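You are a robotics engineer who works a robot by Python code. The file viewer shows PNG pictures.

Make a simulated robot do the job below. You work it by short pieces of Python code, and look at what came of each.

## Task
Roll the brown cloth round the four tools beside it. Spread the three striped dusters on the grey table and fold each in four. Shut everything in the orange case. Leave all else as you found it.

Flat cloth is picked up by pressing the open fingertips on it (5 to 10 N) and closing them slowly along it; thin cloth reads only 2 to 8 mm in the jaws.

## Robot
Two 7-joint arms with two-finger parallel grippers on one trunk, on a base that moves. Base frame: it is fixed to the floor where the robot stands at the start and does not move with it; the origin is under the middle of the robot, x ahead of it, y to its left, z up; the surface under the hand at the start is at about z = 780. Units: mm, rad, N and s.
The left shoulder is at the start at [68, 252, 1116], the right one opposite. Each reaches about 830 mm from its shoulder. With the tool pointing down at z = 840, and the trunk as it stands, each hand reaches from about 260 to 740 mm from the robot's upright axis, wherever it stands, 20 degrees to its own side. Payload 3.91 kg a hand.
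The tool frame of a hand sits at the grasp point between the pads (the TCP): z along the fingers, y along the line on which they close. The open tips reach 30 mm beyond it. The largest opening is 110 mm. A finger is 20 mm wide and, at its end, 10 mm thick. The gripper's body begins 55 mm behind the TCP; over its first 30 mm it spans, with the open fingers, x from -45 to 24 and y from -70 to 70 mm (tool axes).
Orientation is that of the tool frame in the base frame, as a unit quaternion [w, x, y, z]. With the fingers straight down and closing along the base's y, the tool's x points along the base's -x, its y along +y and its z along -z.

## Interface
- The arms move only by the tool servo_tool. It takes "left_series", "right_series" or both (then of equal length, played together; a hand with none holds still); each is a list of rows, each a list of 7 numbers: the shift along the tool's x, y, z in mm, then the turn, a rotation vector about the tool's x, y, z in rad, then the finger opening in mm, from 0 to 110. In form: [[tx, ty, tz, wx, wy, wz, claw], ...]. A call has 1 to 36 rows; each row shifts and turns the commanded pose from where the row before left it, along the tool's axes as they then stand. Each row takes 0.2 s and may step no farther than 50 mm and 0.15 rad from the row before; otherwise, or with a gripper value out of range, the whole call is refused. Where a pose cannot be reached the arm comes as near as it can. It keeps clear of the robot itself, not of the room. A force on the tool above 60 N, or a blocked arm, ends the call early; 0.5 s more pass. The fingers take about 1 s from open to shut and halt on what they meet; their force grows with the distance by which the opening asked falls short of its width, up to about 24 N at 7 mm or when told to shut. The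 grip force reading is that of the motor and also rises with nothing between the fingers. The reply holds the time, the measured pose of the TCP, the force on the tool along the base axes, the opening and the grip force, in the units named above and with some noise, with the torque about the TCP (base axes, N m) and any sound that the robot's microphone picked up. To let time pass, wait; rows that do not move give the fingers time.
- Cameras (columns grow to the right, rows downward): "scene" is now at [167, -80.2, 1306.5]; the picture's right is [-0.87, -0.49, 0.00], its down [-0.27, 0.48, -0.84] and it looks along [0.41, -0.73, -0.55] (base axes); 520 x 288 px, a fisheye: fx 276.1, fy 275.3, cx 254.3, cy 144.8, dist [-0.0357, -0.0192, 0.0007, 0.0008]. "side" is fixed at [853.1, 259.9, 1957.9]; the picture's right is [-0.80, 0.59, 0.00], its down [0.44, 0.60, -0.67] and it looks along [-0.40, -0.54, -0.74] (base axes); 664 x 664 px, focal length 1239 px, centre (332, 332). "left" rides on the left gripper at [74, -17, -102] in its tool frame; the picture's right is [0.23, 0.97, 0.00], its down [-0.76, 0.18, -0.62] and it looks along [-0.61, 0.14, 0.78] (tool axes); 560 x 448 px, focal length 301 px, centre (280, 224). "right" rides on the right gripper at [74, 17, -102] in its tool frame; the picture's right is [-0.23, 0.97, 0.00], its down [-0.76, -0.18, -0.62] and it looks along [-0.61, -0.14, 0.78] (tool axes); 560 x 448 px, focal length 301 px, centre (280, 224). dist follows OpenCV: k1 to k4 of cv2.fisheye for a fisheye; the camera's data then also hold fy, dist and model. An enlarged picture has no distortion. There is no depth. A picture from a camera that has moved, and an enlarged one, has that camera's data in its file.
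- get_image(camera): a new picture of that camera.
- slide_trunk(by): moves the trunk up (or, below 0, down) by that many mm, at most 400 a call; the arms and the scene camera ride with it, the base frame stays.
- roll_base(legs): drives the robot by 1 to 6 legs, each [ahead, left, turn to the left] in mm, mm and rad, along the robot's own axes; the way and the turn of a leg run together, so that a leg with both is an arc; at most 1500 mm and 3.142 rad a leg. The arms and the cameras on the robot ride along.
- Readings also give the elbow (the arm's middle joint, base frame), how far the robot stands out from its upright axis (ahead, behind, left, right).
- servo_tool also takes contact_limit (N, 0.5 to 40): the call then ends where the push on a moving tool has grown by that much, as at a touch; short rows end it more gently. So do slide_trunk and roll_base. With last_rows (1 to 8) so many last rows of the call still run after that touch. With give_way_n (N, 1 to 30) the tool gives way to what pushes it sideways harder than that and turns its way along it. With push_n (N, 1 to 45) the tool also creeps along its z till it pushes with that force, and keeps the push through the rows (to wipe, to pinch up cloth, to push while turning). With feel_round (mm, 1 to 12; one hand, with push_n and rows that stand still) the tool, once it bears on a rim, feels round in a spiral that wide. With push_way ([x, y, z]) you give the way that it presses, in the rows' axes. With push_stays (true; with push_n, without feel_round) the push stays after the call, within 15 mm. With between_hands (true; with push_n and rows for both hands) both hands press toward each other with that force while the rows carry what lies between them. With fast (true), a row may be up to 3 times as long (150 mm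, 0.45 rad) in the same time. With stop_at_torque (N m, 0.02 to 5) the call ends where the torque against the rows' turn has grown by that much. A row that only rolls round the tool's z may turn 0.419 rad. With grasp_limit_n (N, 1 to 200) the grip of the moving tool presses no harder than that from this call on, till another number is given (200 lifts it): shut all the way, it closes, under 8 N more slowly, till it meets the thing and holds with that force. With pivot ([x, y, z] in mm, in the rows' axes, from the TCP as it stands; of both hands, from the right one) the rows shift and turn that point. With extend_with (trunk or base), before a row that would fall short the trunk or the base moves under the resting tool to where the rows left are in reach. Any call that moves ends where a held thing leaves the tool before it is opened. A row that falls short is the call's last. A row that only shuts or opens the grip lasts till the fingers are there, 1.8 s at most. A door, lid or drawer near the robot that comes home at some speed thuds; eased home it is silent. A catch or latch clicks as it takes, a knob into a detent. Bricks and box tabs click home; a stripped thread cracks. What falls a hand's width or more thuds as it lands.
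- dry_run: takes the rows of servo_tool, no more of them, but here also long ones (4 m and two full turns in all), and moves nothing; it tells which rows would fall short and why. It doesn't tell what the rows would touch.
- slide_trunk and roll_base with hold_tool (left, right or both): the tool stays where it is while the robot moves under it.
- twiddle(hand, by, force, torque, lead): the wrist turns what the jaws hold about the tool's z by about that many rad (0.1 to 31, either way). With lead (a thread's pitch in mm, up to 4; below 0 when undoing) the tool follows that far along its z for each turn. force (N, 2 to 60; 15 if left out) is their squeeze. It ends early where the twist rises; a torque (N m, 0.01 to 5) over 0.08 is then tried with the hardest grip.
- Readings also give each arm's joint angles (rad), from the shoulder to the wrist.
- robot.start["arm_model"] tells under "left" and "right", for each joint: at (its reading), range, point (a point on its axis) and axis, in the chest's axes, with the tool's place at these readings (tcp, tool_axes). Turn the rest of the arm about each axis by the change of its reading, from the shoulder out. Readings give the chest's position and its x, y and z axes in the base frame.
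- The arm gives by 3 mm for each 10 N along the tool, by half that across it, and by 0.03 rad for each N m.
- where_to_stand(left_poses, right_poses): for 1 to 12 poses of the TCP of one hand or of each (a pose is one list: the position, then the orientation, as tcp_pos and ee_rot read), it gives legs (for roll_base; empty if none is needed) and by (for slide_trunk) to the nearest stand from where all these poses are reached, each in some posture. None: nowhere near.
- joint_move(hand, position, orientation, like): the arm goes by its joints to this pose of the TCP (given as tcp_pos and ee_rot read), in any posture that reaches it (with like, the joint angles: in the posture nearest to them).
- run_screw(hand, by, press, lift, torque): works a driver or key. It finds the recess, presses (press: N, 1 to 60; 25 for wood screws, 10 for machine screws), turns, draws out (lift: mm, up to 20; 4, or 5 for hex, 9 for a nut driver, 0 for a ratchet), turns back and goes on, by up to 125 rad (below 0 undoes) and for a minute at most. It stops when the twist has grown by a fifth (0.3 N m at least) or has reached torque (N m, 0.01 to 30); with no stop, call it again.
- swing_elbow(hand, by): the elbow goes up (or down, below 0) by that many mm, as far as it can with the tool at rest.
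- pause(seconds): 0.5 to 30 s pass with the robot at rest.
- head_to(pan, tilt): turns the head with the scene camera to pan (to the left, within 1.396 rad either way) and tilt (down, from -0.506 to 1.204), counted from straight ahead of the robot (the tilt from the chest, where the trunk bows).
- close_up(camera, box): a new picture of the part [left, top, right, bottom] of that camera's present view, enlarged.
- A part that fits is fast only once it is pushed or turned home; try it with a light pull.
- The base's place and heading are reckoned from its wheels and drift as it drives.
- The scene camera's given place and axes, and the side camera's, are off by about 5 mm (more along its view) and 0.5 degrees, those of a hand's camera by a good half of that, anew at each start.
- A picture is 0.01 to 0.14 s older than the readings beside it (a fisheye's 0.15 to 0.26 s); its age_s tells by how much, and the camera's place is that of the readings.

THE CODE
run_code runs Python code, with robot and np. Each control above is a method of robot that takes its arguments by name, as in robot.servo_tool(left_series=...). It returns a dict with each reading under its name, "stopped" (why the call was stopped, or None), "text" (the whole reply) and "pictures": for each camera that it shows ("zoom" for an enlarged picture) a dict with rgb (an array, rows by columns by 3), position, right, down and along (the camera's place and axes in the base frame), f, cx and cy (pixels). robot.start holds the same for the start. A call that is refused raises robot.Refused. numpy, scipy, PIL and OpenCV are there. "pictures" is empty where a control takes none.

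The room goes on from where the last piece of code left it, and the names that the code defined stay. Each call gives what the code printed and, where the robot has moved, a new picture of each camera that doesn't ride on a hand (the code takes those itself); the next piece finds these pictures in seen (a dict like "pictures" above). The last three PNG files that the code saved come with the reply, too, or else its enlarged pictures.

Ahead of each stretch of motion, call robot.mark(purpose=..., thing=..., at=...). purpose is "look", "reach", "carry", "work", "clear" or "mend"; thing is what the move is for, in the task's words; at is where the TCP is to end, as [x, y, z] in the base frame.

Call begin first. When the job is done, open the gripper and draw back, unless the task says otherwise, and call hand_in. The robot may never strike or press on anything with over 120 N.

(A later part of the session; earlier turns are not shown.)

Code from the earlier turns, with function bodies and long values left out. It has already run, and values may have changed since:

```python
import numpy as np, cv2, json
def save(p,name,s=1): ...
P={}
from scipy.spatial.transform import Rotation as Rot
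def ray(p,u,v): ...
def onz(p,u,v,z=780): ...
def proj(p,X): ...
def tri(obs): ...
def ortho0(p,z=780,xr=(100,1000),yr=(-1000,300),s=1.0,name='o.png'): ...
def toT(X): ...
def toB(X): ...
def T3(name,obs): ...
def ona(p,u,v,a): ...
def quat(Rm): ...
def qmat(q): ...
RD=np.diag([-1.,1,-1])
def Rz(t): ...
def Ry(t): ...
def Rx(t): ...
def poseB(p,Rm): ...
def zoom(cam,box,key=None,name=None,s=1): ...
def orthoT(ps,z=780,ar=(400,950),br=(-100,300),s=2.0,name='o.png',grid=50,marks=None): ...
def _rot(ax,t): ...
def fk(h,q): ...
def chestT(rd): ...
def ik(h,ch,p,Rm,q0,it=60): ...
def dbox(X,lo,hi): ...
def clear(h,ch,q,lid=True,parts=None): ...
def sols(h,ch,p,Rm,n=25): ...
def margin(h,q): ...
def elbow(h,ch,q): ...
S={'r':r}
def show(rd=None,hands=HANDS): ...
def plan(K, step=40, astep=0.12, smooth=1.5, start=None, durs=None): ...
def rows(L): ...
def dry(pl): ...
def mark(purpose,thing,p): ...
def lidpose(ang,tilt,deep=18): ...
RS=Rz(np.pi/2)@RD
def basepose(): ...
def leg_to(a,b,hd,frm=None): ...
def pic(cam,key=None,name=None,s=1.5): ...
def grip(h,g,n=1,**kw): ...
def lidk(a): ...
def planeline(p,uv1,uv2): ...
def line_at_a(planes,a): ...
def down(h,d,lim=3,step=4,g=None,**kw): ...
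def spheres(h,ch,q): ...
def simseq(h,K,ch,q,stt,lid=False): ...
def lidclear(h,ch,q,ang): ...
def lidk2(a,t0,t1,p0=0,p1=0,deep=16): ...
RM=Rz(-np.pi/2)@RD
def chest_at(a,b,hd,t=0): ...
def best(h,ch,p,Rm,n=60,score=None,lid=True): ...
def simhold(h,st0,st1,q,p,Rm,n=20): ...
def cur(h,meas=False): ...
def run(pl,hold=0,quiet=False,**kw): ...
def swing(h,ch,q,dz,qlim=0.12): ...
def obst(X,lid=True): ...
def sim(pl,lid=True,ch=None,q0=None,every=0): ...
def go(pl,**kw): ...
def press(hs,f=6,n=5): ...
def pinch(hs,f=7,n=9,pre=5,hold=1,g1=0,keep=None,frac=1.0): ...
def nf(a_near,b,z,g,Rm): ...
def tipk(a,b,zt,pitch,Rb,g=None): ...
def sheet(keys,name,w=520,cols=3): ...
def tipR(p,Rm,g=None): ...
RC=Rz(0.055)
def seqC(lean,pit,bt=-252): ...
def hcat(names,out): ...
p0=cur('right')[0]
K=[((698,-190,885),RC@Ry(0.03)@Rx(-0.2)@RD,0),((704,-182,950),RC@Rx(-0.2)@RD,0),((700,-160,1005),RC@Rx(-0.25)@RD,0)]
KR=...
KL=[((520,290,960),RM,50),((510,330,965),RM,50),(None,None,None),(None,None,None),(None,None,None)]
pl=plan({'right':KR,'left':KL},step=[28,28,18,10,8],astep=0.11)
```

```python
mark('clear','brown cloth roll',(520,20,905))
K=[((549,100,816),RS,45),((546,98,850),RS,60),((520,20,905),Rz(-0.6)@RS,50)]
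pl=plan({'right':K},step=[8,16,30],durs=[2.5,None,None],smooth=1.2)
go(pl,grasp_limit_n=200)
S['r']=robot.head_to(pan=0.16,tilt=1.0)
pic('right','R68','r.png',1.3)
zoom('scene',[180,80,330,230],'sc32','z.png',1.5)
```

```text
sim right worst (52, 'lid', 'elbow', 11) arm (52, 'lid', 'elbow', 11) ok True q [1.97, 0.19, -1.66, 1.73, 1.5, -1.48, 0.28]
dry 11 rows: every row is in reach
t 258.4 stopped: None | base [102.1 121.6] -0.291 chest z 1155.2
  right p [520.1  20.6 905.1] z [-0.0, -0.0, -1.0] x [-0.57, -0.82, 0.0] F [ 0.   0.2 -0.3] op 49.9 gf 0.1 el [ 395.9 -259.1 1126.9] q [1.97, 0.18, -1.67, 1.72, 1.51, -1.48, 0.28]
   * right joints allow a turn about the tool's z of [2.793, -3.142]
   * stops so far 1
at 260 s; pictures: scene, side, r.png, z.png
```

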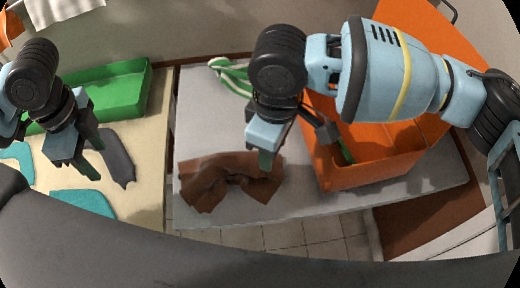

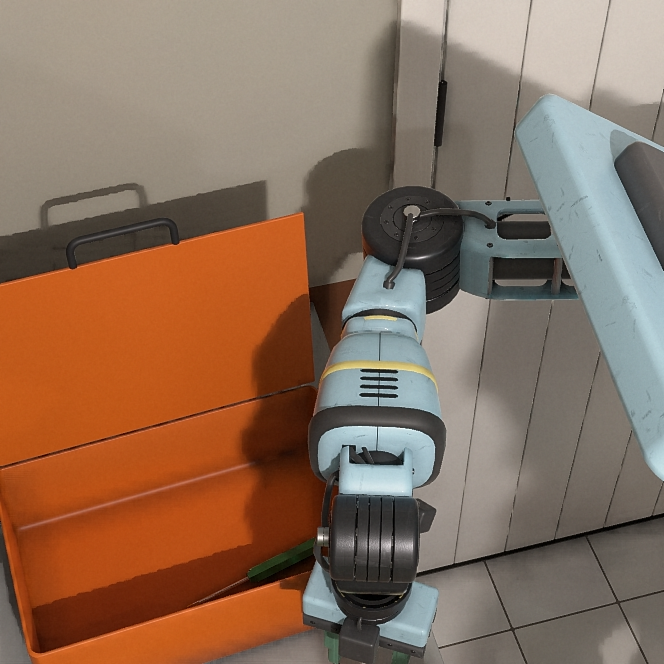

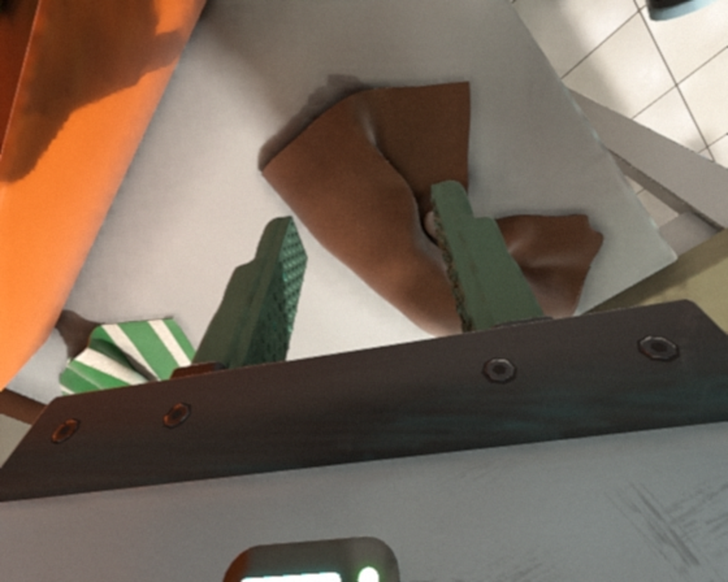

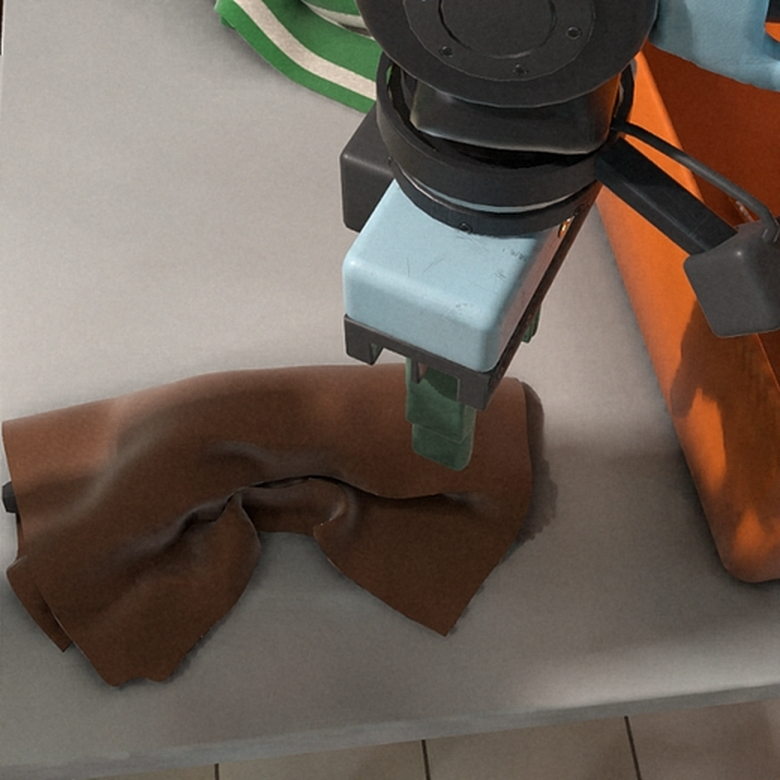

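```python
z=zoom('scene',[170,125,295,250],'sc33','z.png',1.8)
orthoT(z,z=783,ar=(400,640),br=(-70,260),s=3,name='c1.png',grid=25)
orthoT(P['R68'],z=783,ar=(400,640),br=(-70,260),s=3,name='c2.png',grid=25)
```

```text
at 260 s; pictures: z.png, c1.png, c2.png
```

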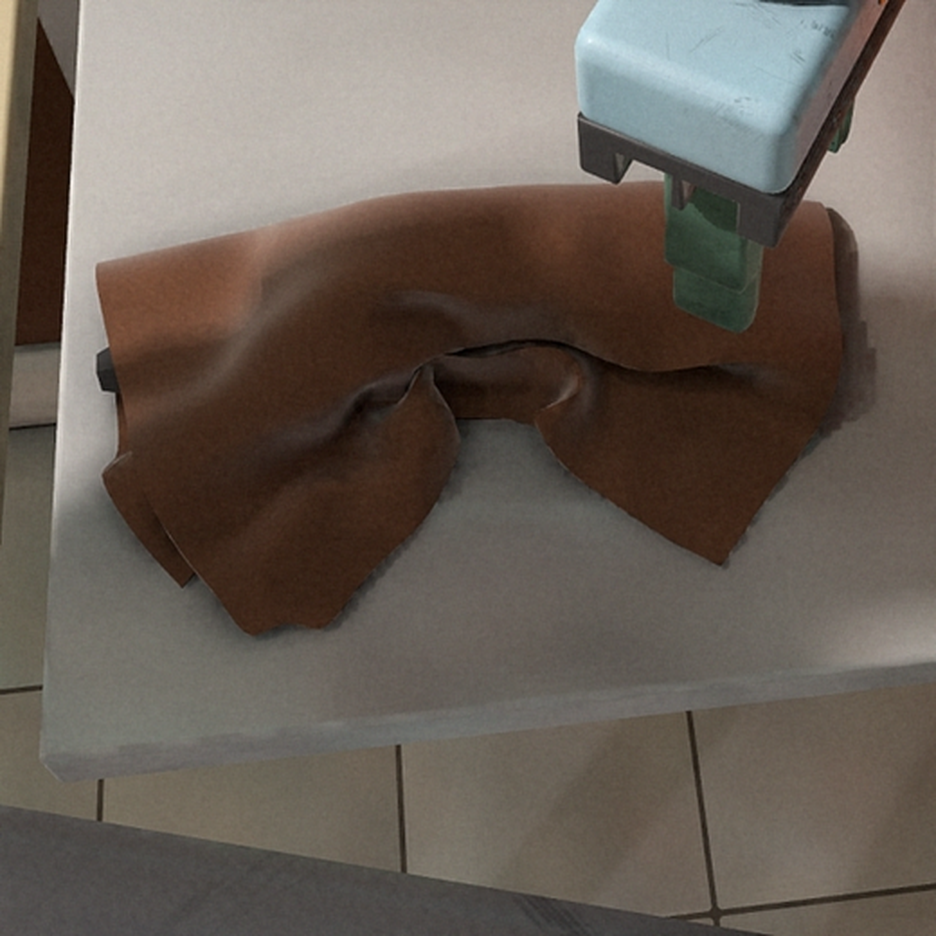

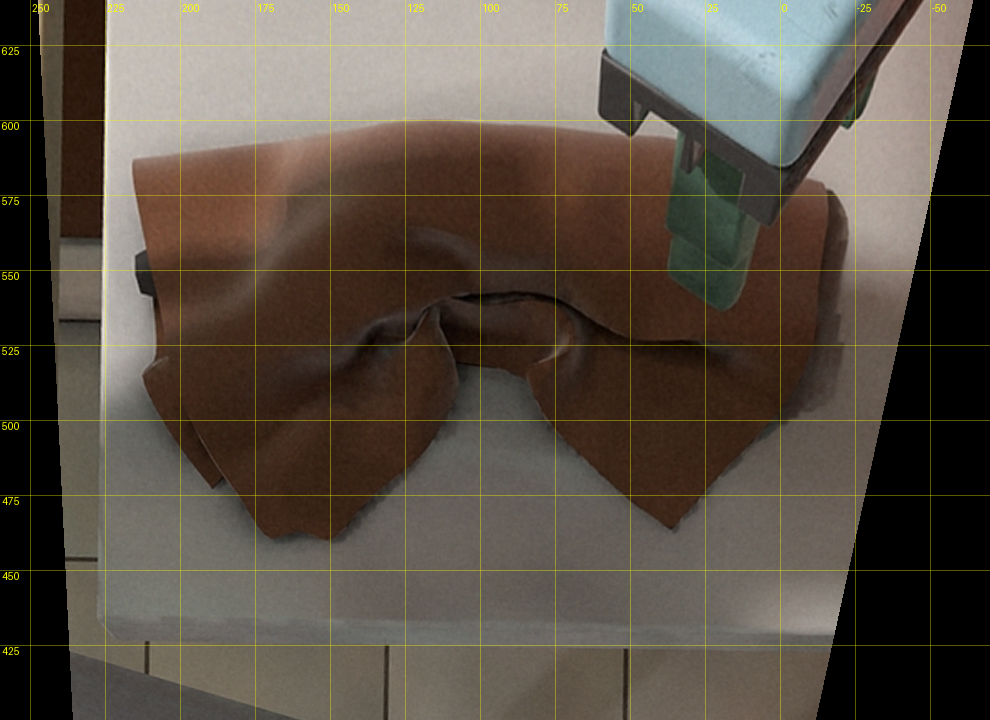

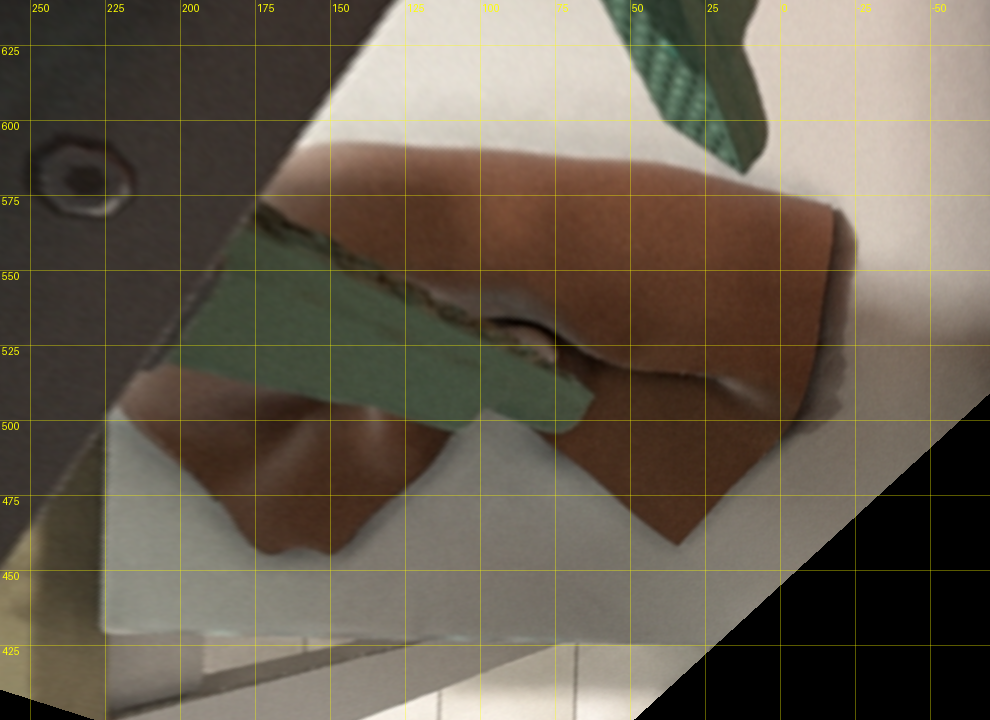

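```python
mark('mend','brown cloth',(487,34,811))
pl=plan({'right':[((492,33,860),RD,42),((487,34,822),RD,42)],'left':[((495,260,920),Rz(-0.6)@RM,42),((480,205,880),RD,42)]},step=[30,22],astep=0.14)
print(Rot.from_matrix(RM.T@RD).as_rotvec(), Rot.from_matrix((Rz(-0.6)@RM).T@RD).as_rotvec(), Rot.from_matrix((Rz(0.6)@RM).T@RD).as_rotvec())
```

```text
[ 0.   0.  -1.6] [-0.  -0.  -2.2] [ 0.  0. -1.]
at 260 s; pictures: none, as the robot has not moved
```

```python
pl=plan({'right':[((492,33,860),RD,42),((487,34,822),RD,42)],'left':[((495,270,925),Rz(0.95)@RM,42),((480,215,885),RD,42)]},step=[30,22],astep=0.14)
go(pl)
pic('right','R69','r.png',1.3);pic('left','L23','l.png',1.3)
orthoT(P['L23'],z=783,ar=(400,640),br=(-70,260),s=3,name='c2.png',grid=25)
```

```text
sim right worst (49, 'caseL', 'body', 11) arm (53, 'lid', 'elbow', 0) ok True q [1.81, 0.17, -1.76, 1.76, 1.32, -1.4, 1.34]
 sim left worst (159, 'table', 'body', 13) arm (190, 'cream', 'elbow', 13) ok True q [1.5, 0.89, -1.27, 2.4, 1.26, -1.72, 1.73]
dry 13 rows: every row is in reach
t 262.6 stopped: None | base [102.1 121.6] -0.291 chest z 1155.8
  right p [486.5  33.8 821.8] z [-0.0, -0.0, -1.0] x [-1.0, 0.01, 0.0] F [-0.1  0.3 -0.3] op 43.9 gf 0.2 el [ 389.3 -253.3 1071.1] q [1.8, 0.17, -1.75, 1.76, 1.32, -1.4, 1.34]
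  left p [480.7 215.5 884.1] z [-0.0, 0.0, -1.0] x [-1.0, -0.0, 0.0] F [-0.5  0.2 -0.1] op 40.9 gf 0.0 el [ 499.3  521.4 1040.9] q [1.51, 0.89, -1.29, 2.39, 1.26, -1.71, 1.73]
   * left joints allow a turn about the tool's z of [4.712, -1.396]
   * right joints allow a turn about the tool's z of [1.92, -4.363]
   * stops so far 1
at 263 s; pictures: scene, side, r.png, l.png, c2.png
```

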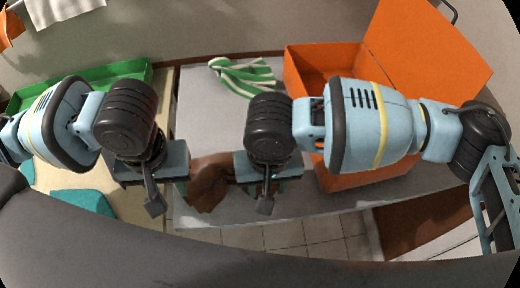

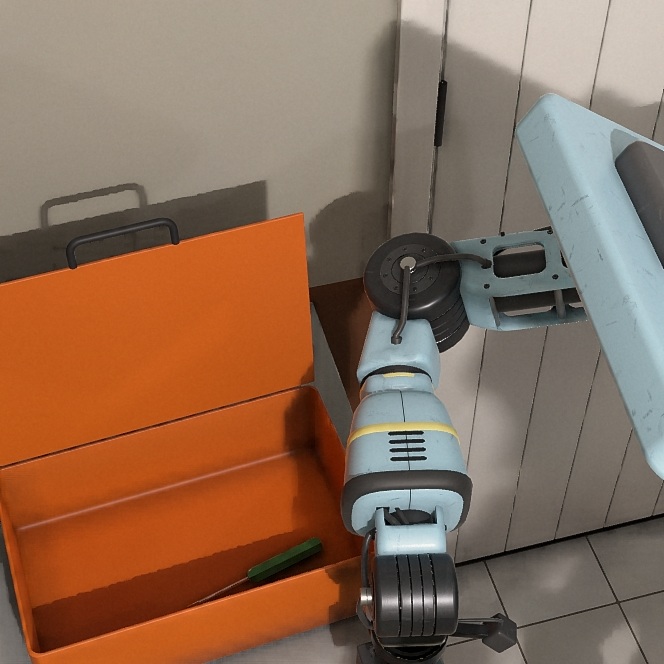

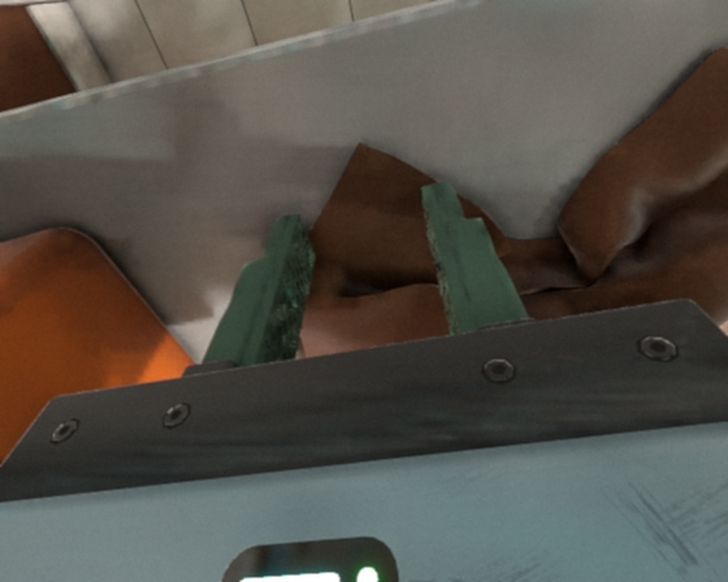

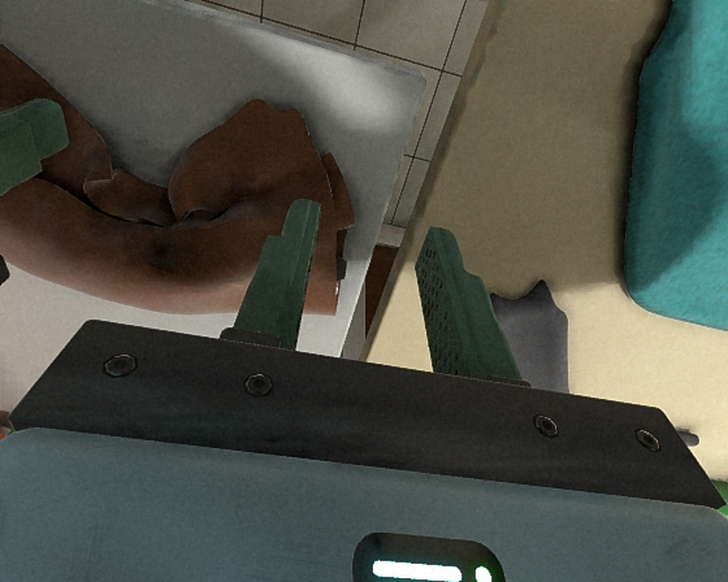

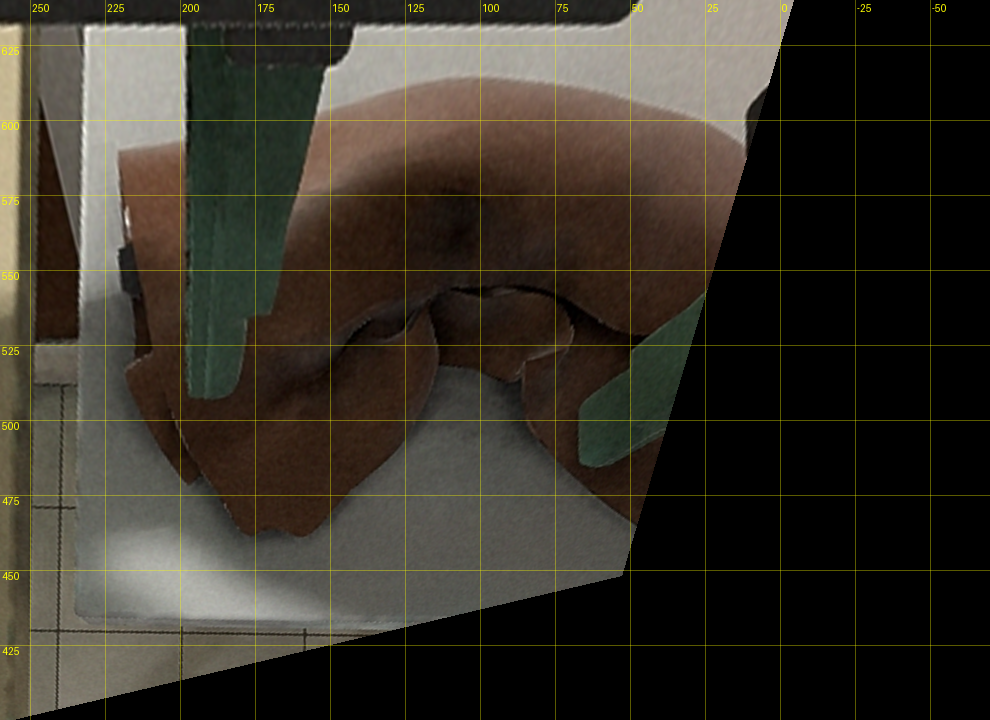

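```python
def foot(p,Rm,g):
    out=[]
    for s in (-1,1):
        for x in (-10,10):
            for y in (g/2,g/2+10): out.append(np.array(p)+Rm@[x,s*y,30])
    return out
p,Rm,g=cur('right')
orthoT(P['R69'],z=782,ar=(420,560),br=(-40,120),s=5,name='c.png',grid=10,marks=foot(p,Rm,g))
```

```text
at 263 s; pictures: c.png
```

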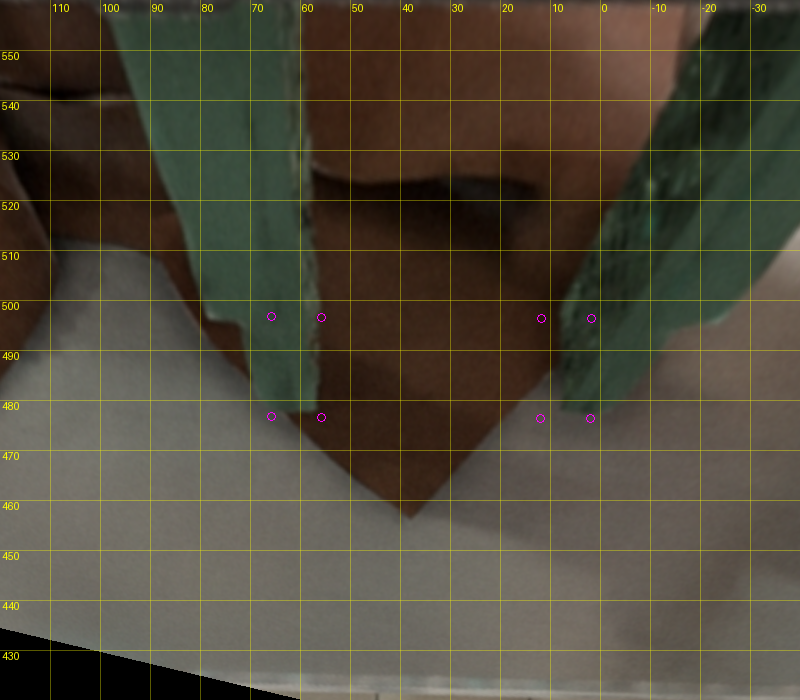

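```python
run(plan({'right':[((487,40,813),RD,44)]},step=8,smooth=0.5),quiet=True)
pinch(['right'],f=7,n=8,pre=4)
pl=plan({'right':[((490,28,828),RD,0),((496,2,842),RD,0)]},step=12)
go(pl)
pic('right','R70','r.png',1.3);pic('left','L24','l.png',1.3)
orthoT(P['L24'],z=783,ar=(420,600),br=(60,260),s=4,name='c2.png',grid=10)
```

```text
t 268.5 stopped: None | base [102.1 121.6] -0.291 chest z 1155.8
  right p [487.   41.2 809.9] z [0.01, 0.01, -1.0] x [-1.0, -0.01, -0.01] F [-0.5  0.8  6.4] op 2.5 gf 24.0 el [ 388.9 -247.  1062.1] q [1.78, 0.15, -1.76, 1.74, 1.29, -1.39, 1.34]
   * left_mean force [-0.67, 0.31, -0.1]
   * right_mean force [-0.32, 0.49, 6.47]
   * right joints allow a turn about the tool's z of [2.094, -4.363]
   * stops so far 1
 sim right worst (20, 'caseL', 'body', 7) arm (51, 'lid', 'elbow', 6) ok True q [1.84, 0.26, -1.72, 1.8, 1.36, -1.42, 1.28]
dry 7 rows: every row is in reach
t 270.4 stopped: None | base [102.1 121.6] -0.291 chest z 1155.8
  right p [495.6   1.7 841. ] z [-0.0, -0.0, -1.0] x [-1.0, 0.0, 0.0] F [-0.2  0.3 -0.3] op 2.5 gf 24.0 el [ 380.  -279.3 1080.9] q [1.83, 0.26, -1.71, 1.8, 1.35, -1.43, 1.28]
   * right joints allow a turn about the tool's z of [1.745, -4.189]
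   * stops so far 1
at 270 s; pictures: scene, side, r.png, l.png, c2.png
```

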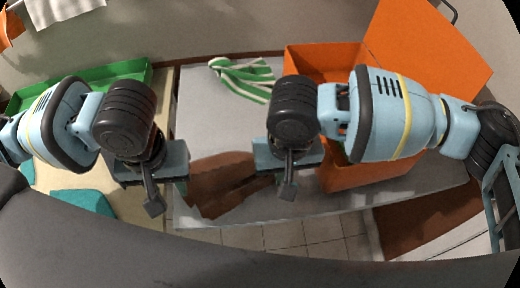

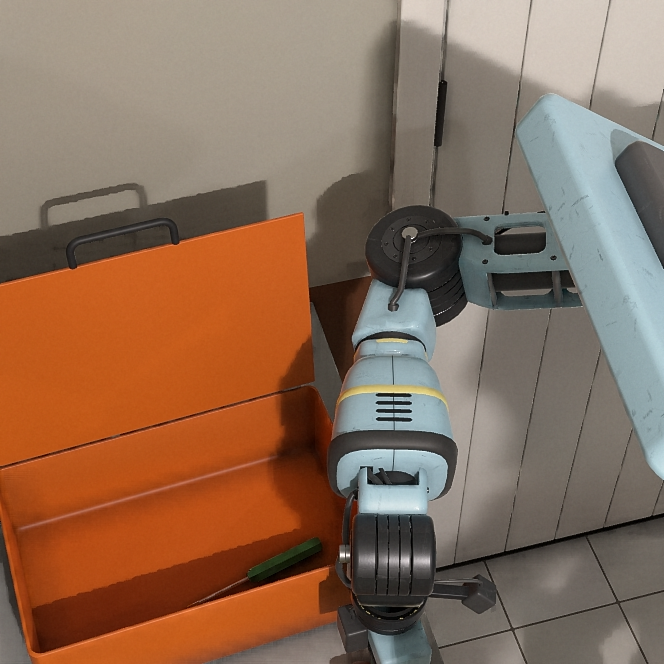

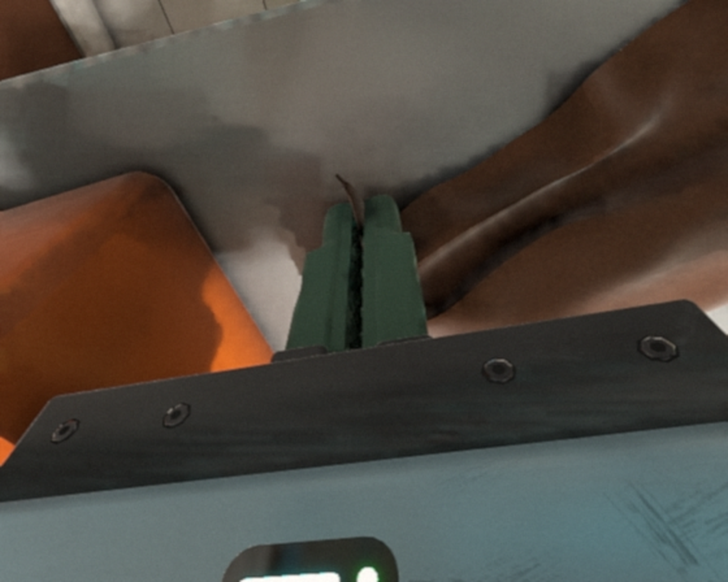

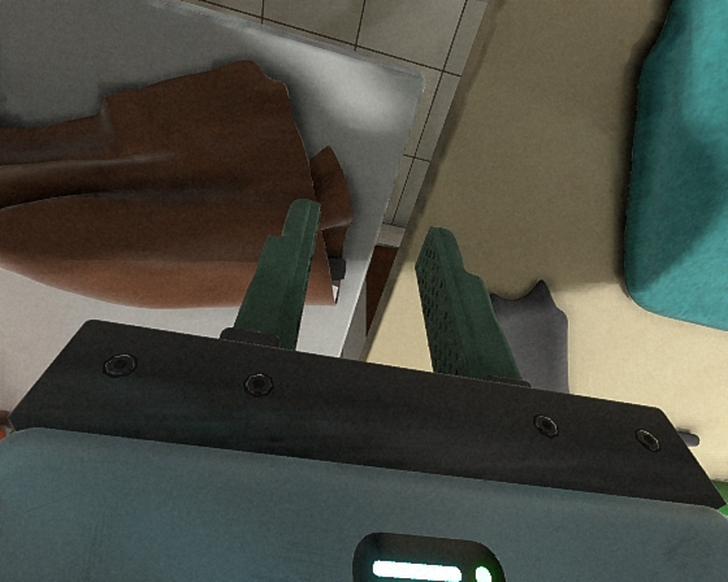

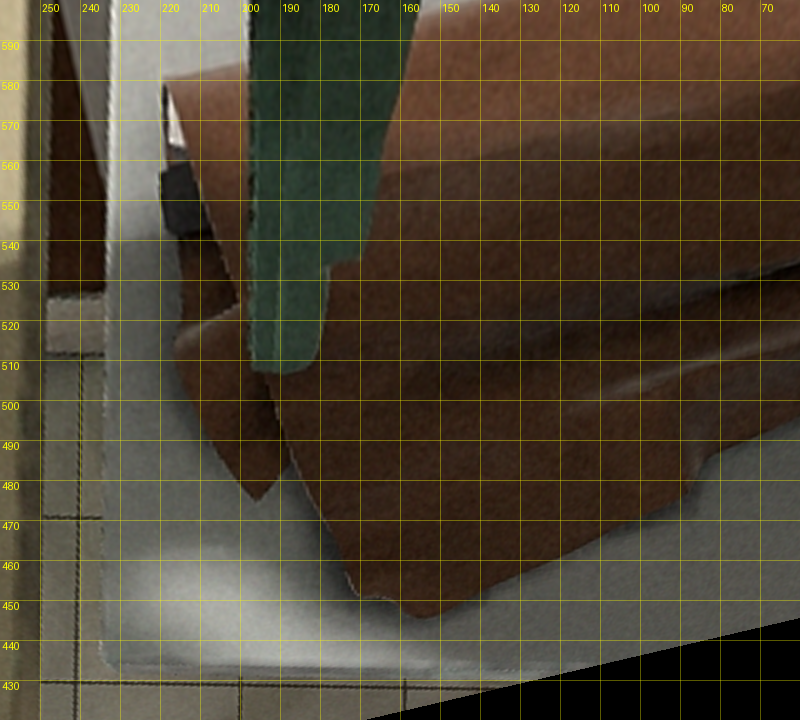

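```python
mark('mend','brown cloth',(471,152,810))
go(plan({'left':[((473,156,845),RD,44),((471,152,813),RD,44)]},step=[22,12],smooth=1),quiet=True)
pinch(['left'],f=7,n=8,pre=4)
pl=plan({'left':[((480,165,835),RD,0),((500,185,870),RD,0)],'right':[((500,4,850),RD,0),((508,8,872),RD,0)]},step=14)
go(pl)
pic('right','R71','r.png',1.3);pic('left','L25','l.png',1.3)
```

```text
sim left worst (87, 'table', 'body', 7) arm (144, 'cream', 'elbow', 7) ok True q [1.42, 0.67, -1.42, 2.21, 1.05, -1.65, 1.78]
dry 7 rows: every row is in reach
t 281.1 stopped: None | base [102.1 121.6] -0.291 chest z 1155.8
  left p [471.6 151.2 810.1] z [0.01, 0.0, -1.0] x [-1.0, -0.01, -0.01] F [-0.7  0.8  7.2] op 6.2 gf 3.7 el [505.5 457.5 988.1] q [1.4, 0.66, -1.41, 2.2, 1.04, -1.66, 1.77]
   * left_mean force [-0.39, 0.93, 7.01]
   * right_mean force [-0.1, 0.76, -0.45]
   * left joints allow a turn about the tool's z of [5.061, -1.396]
   * stops so far 1
 sim left worst (82, 'table', 'body', 0) arm (139, 'cream', 'elbow', 0) ok True q [1.5, 0.79, -1.3, 2.27, 1.22, -1.71, 1.7]
 sim right worst (19, 'caseL', 'body', 0) arm (50, 'lid', 'elbow', 4) ok True q [1.88, 0.23, -1.67, 1.77, 1.41, -1.47, 1.26]
dry 7 rows: every row is in reach
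t 283.0 stopped: None | base [102.1 121.6] -0.291 chest z 1155.3
  left p [500.1 183.4 870.4] z [-0.0, -0.01, -1.0] x [-1.0, -0.0, 0.0] F [ 1.2 -8.5 -0.4] op 2.1 gf 24.1 el [ 509.6  492.  1023.9] q [1.49, 0.79, -1.28, 2.27, 1.22, -1.71, 1.7]
  right p [507.5  10.8 872. ] z [-0.0, 0.01, -1.0] x [-1.0, -0.0, 0.0] F [-2.   9.  -0.4] op 2.5 gf 23.7 el [ 387.  -272.2 1098.9] q [1.89, 0.23, -1.68, 1.77, 1.42, -1.46, 1.26]
   * left joints allow a turn about the tool's z of [4.712, -1.396]
   * right joints allow a turn about the tool's z of [1.745, -4.189]
   * stops so far 1
at 283 s; pictures: scene, side, r.png, l.png
```

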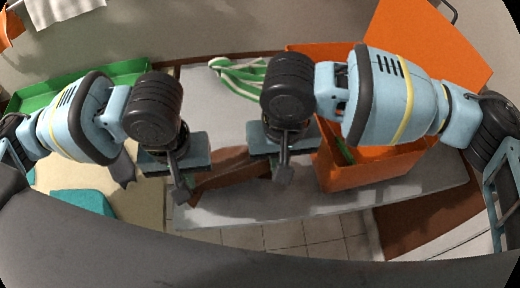

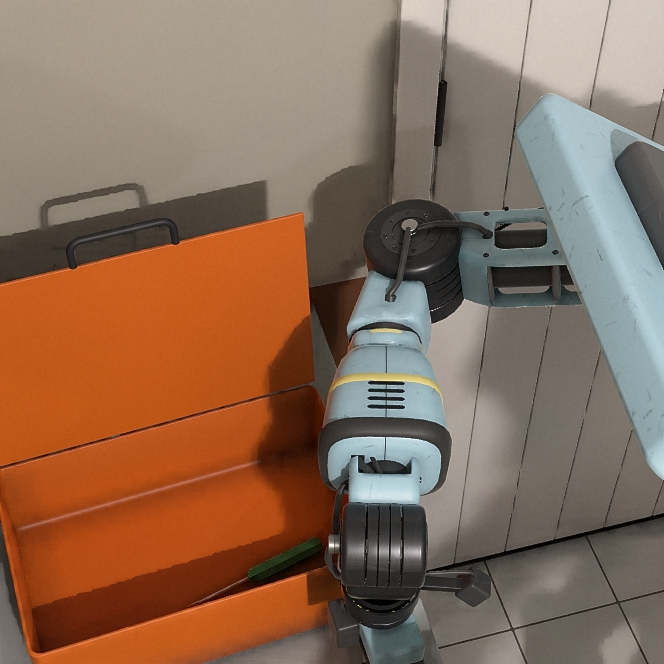

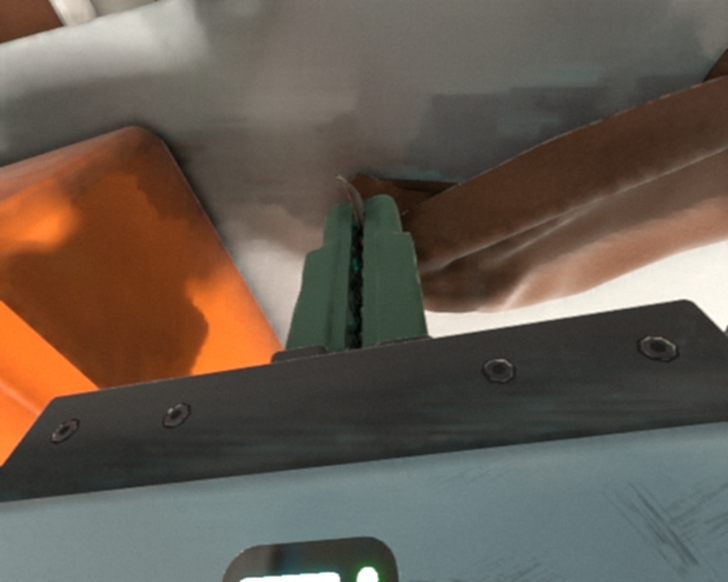

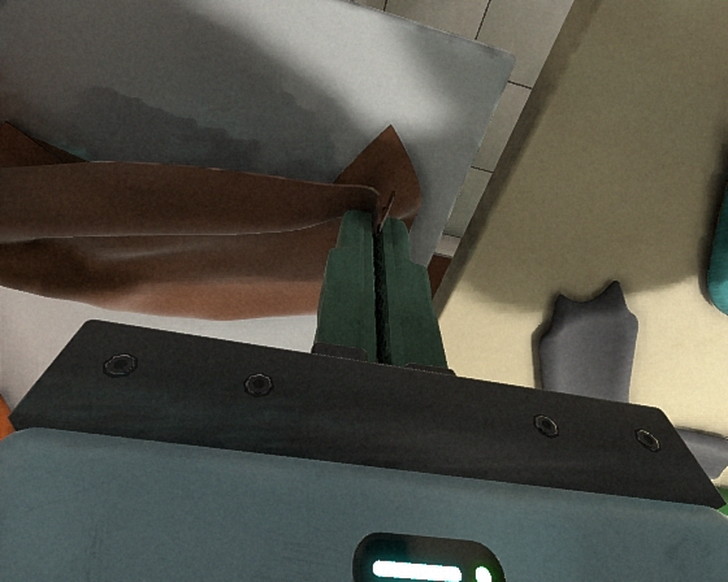

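```python
def two(seq,bR,bL,gR=0,gL=0,Rr=RD,Rl=RD):
    return {'right':[tipk(a,bR,z,t,Rr,gR) for a,z,t in seq],'left':[tipk(a,bL,z,t,Rl,gL) for a,z,t in seq]}
mark('mend','brown cloth',(695,15,822))
K=two([(530,862,0.0),(590,880,0.0),(660,845,0.1),(700,792,0.2)],15,179)
pl=plan(K,step=[14,20,20,16])
go(pl)
pic('right','R72','r.png',1.3);pic('left','L26','l.png',1.3)
zoom('scene',[170,80,320,230],'sc34','z.png',1.5)
```

```text
sim right worst (16, 'caseL', 'body', 15) arm (49, 'lid', 'elbow', 0) ok True q [1.81, -0.11, -1.69, 0.89, 1.33, -1.22, 0.77]
 sim left worst (91, 'table', 'body', 16) arm (160, 'cream', 'fore', 16) ok True q [1.54, 0.69, -1.31, 1.66, 1.01, -1.48, 1.23]
dry 16 rows: every row is in reach
t 286.6 stopped: None | base [102.1 121.6] -0.291 chest z 1155.6
  right p [694.5  14.5 820.6] z [0.2, -0.0, -0.98] x [-0.98, 0.0, -0.2] F [-0.5  0.7 -0.3] op 2.5 gf 24.5 el [ 411.3 -159.3 1071.9] q [1.8, -0.12, -1.68, 0.87, 1.31, -1.23, 0.76]
  left p [693.6 179.1 820.1] z [0.2, 0.0, -0.98] x [-0.98, 0.0, -0.2] F [-0.2  0.2  0.2] op 2.1 gf 23.7 el [ 525.1  457.2 1025.9] q [1.54, 0.68, -1.32, 1.65, 1.02, -1.48, 1.23]
   * left joints allow a turn about the tool's z of [4.363, -2.793]
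   * right joints allow a turn about the tool's z of [2.269, -3.665]
   * stops so far 1
at 287 s; pictures: scene, side, r.png, l.png, z.png
```

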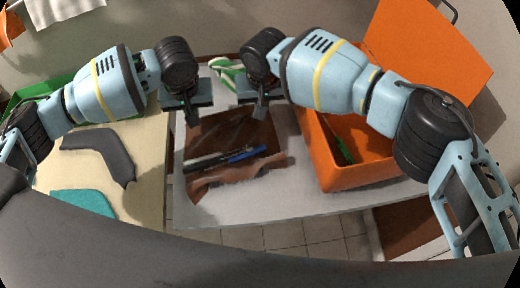

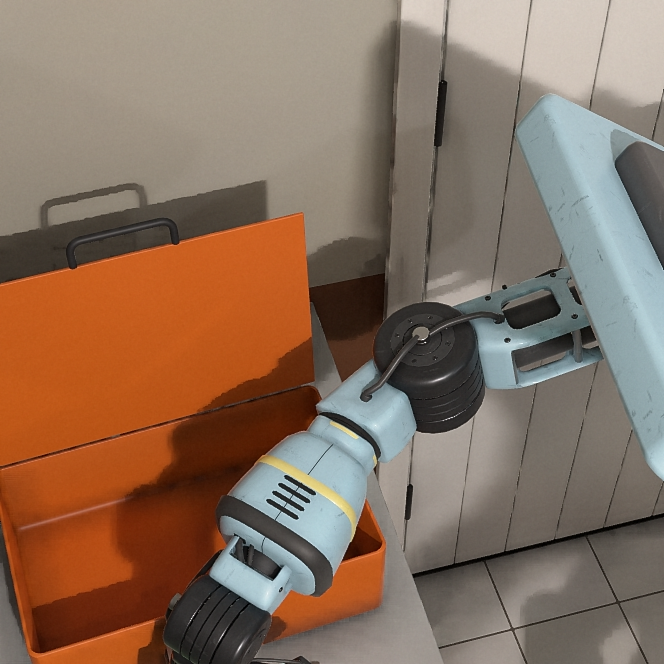

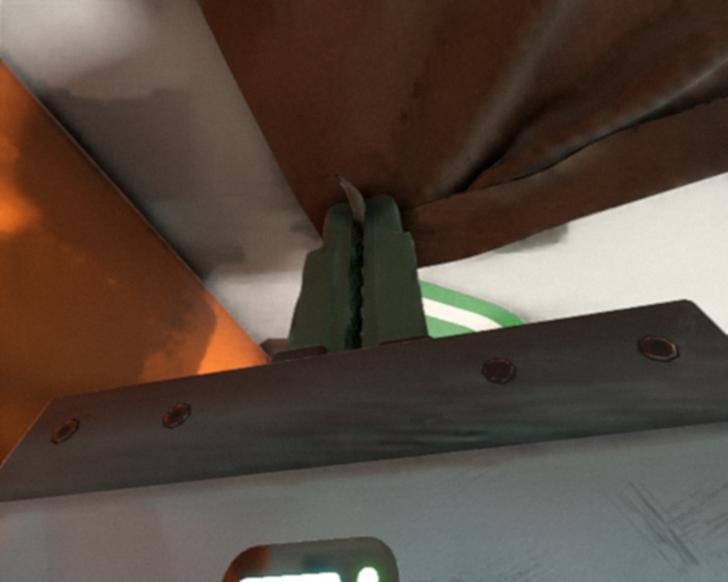

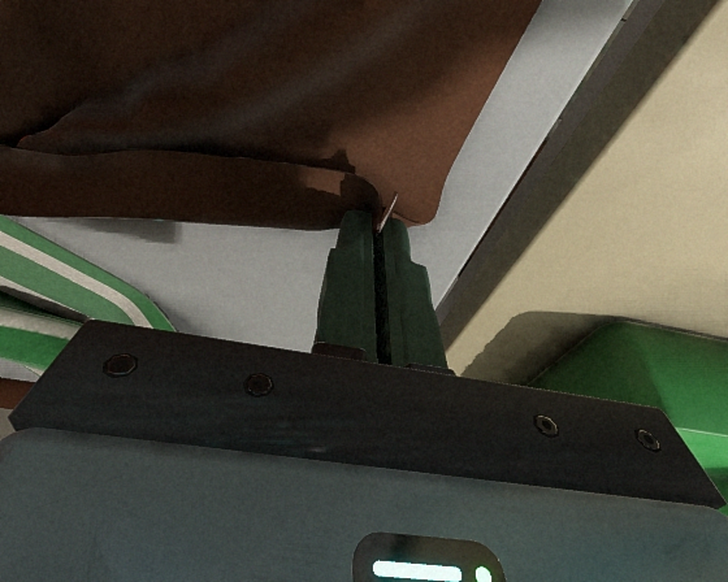

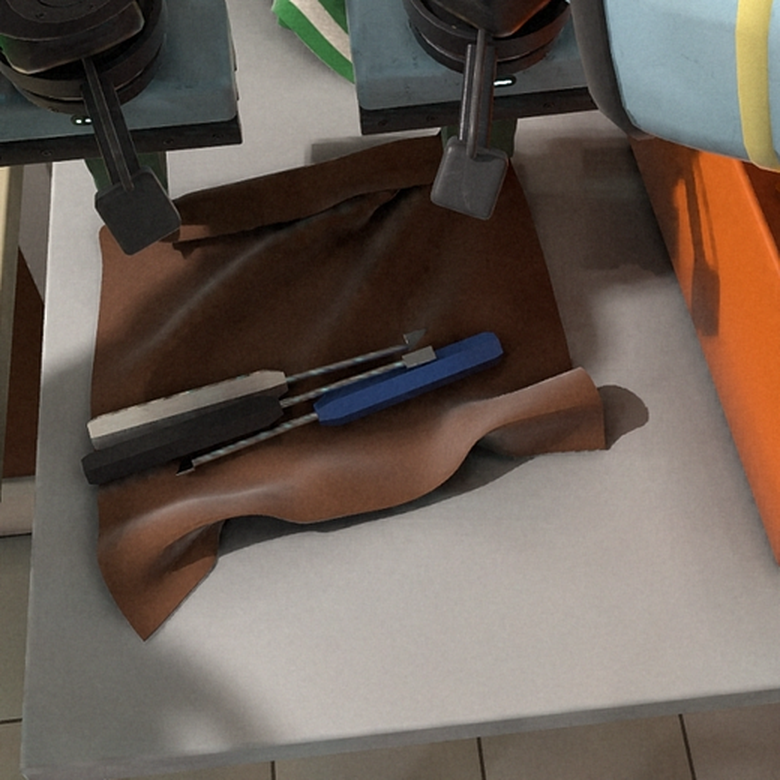

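```python
Rr=Ry(-0.2)@Rz(1.25)@RD;Rl=Ry(-0.2)@Rz(-1.25)@RD
mark('mend','brown cloth',(700,12,836))
pl=plan({'right':[tipR((706,14,808),Rr,0)],'left':[tipR((706,182,808),Rl,0)]},astep=0.15,smooth=1)
go(pl)
pic('right','R73','r.png',1.3);pic('left','L27','l.png',1.3)
zoom('scene',[170,60,320,210],'sc35','z.png',1.5)
```

```text
sim right worst (15, 'caseL', 'body', 3) arm (65, 'caseL', 'fore', 0) ok True q [1.85, -0.12, -1.72, 0.87, 1.39, -1.21, -0.5]
 sim left worst (90, 'table', 'body', 0) arm (159, 'cream', 'fore', 0) ok True q [1.69, 0.71, -1.48, 1.66, 1.12, -1.41, 0.02]
dry 10 rows: every row is in reach
t 289.0 stopped: None | base [102.1 121.6] -0.291 chest z 1156.0
  right p [699.2  17.3 837.3] z [0.2, 0.01, -0.98] x [-0.3, -0.95, -0.07] F [-0.5  7.1 -0.3] op 2.5 gf 24.3 el [ 414.5 -159.1 1088.1] q [1.85, -0.12, -1.72, 0.87, 1.4, -1.21, -0.51]
  left p [699.7 179.6 837.7] z [0.2, -0.01, -0.98] x [-0.3, 0.95, -0.07] F [ 0.2 -6.2  0.2] op 2.1 gf 24.0 el [ 536.4  460.6 1062.9] q [1.7, 0.71, -1.48, 1.66, 1.13, -1.4, 0.01]
   * left joints allow a turn about the tool's z of [3.142, -4.189]
   * right joints allow a turn about the tool's z of [3.491, -2.443]
   * stops so far 1
at 289 s; pictures: scene, side, r.png, l.png, z.png
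```

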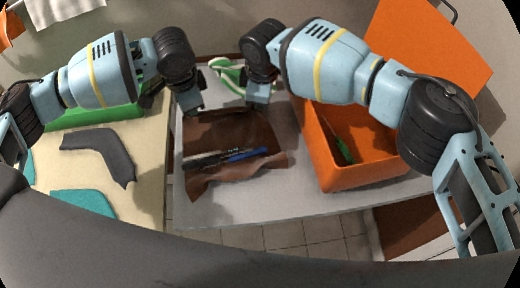

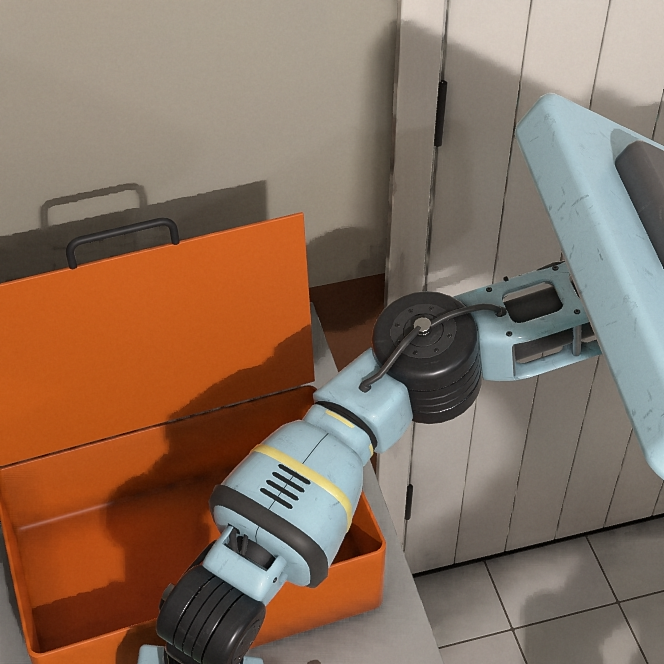

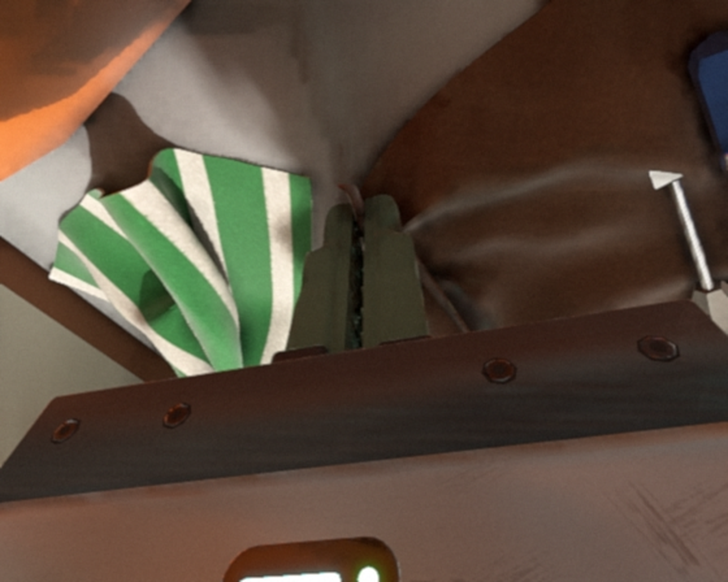

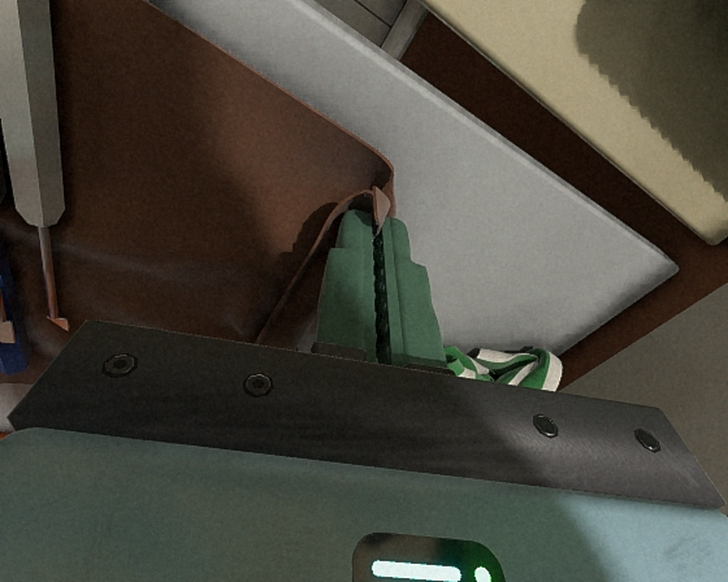

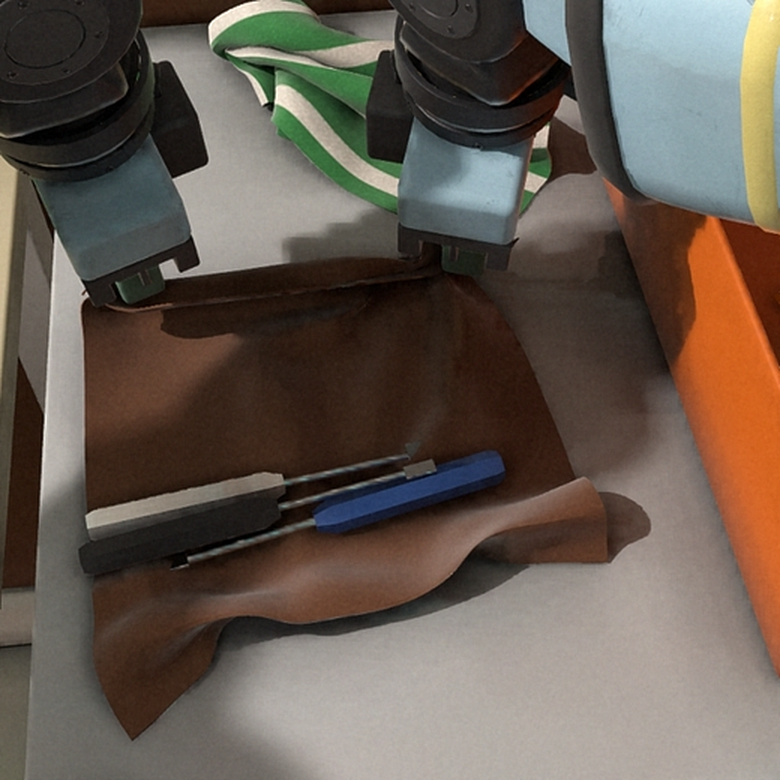

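```python
mark('clear','brown cloth',(650,10,930))
pr,Rr,_=cur('right');pl_,Rl,_=cur('left')
K={'right':[(pr+[10,3,-2],Rr,24),(pr+[12,3,30],Rr,30),((660,-10,935),Ry(-0.1)@Rz(0.7)@RD,40)],
   'left':[(pl_+[10,-3,-2],Rl,24),(pl_+[12,-3,30],Rl,30),((640,250,900),Ry(-0.1)@Rz(-0.9)@RD,40)]}
pl=plan(K,step=[6,15,30],durs=[2.5,None,None],smooth=1)
go(pl)
pic('right','R74','r.png',1.3);pic('left','L28','l.png',1.3)
z=zoom('scene',[160,70,310,220],'sc36','z.png',1.5)
orthoT(z,z=783,ar=(430,780),br=(-70,260),s=2.6,name='c1.png',grid=25)
```

```text
sim right worst (18, 'caseL', 'cam', 0) arm (79, 'lid', 'elbow', 11) ok True q [2.01, 0.04, -1.63, 1.16, 1.51, -1.44, 0.13]
 sim left worst (98, 'table', 'body', 2) arm (176, 'tray', 'fore', 3) ok True q [1.73, 0.96, -1.38, 1.97, 1.3, -1.55, 0.38]
dry 11 rows: every row is in reach
t 291.7 stopped: None | base [102.1 121.6] -0.291 chest z 1155.7
  right p [659.6 -10.2 934.4] z [0.1, 0.0, -0.99] x [-0.76, -0.65, -0.08] F [-0.3  0.1 -0.3] op 39.8 gf 0.1 el [ 410.6 -216.2 1140.2] q [2.0, 0.05, -1.62, 1.17, 1.5, -1.44, 0.13]
  left p [640.3 250.3 899.8] z [0.1, -0.0, -1.0] x [-0.61, 0.79, -0.06] F [0.  0.4 0.2] op 39.1 gf 0.0 el [ 504.1  537.2 1089.8] q [1.73, 0.97, -1.38, 1.97, 1.3, -1.55, 0.37]
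   * left joints allow a turn about the tool's z of [3.316, -2.618]
   * right joints allow a turn about the tool's z of [2.793, -3.142]
   * stops so far 1
at 292 s; pictures: scene, side, l.png, z.png, c1.png
```

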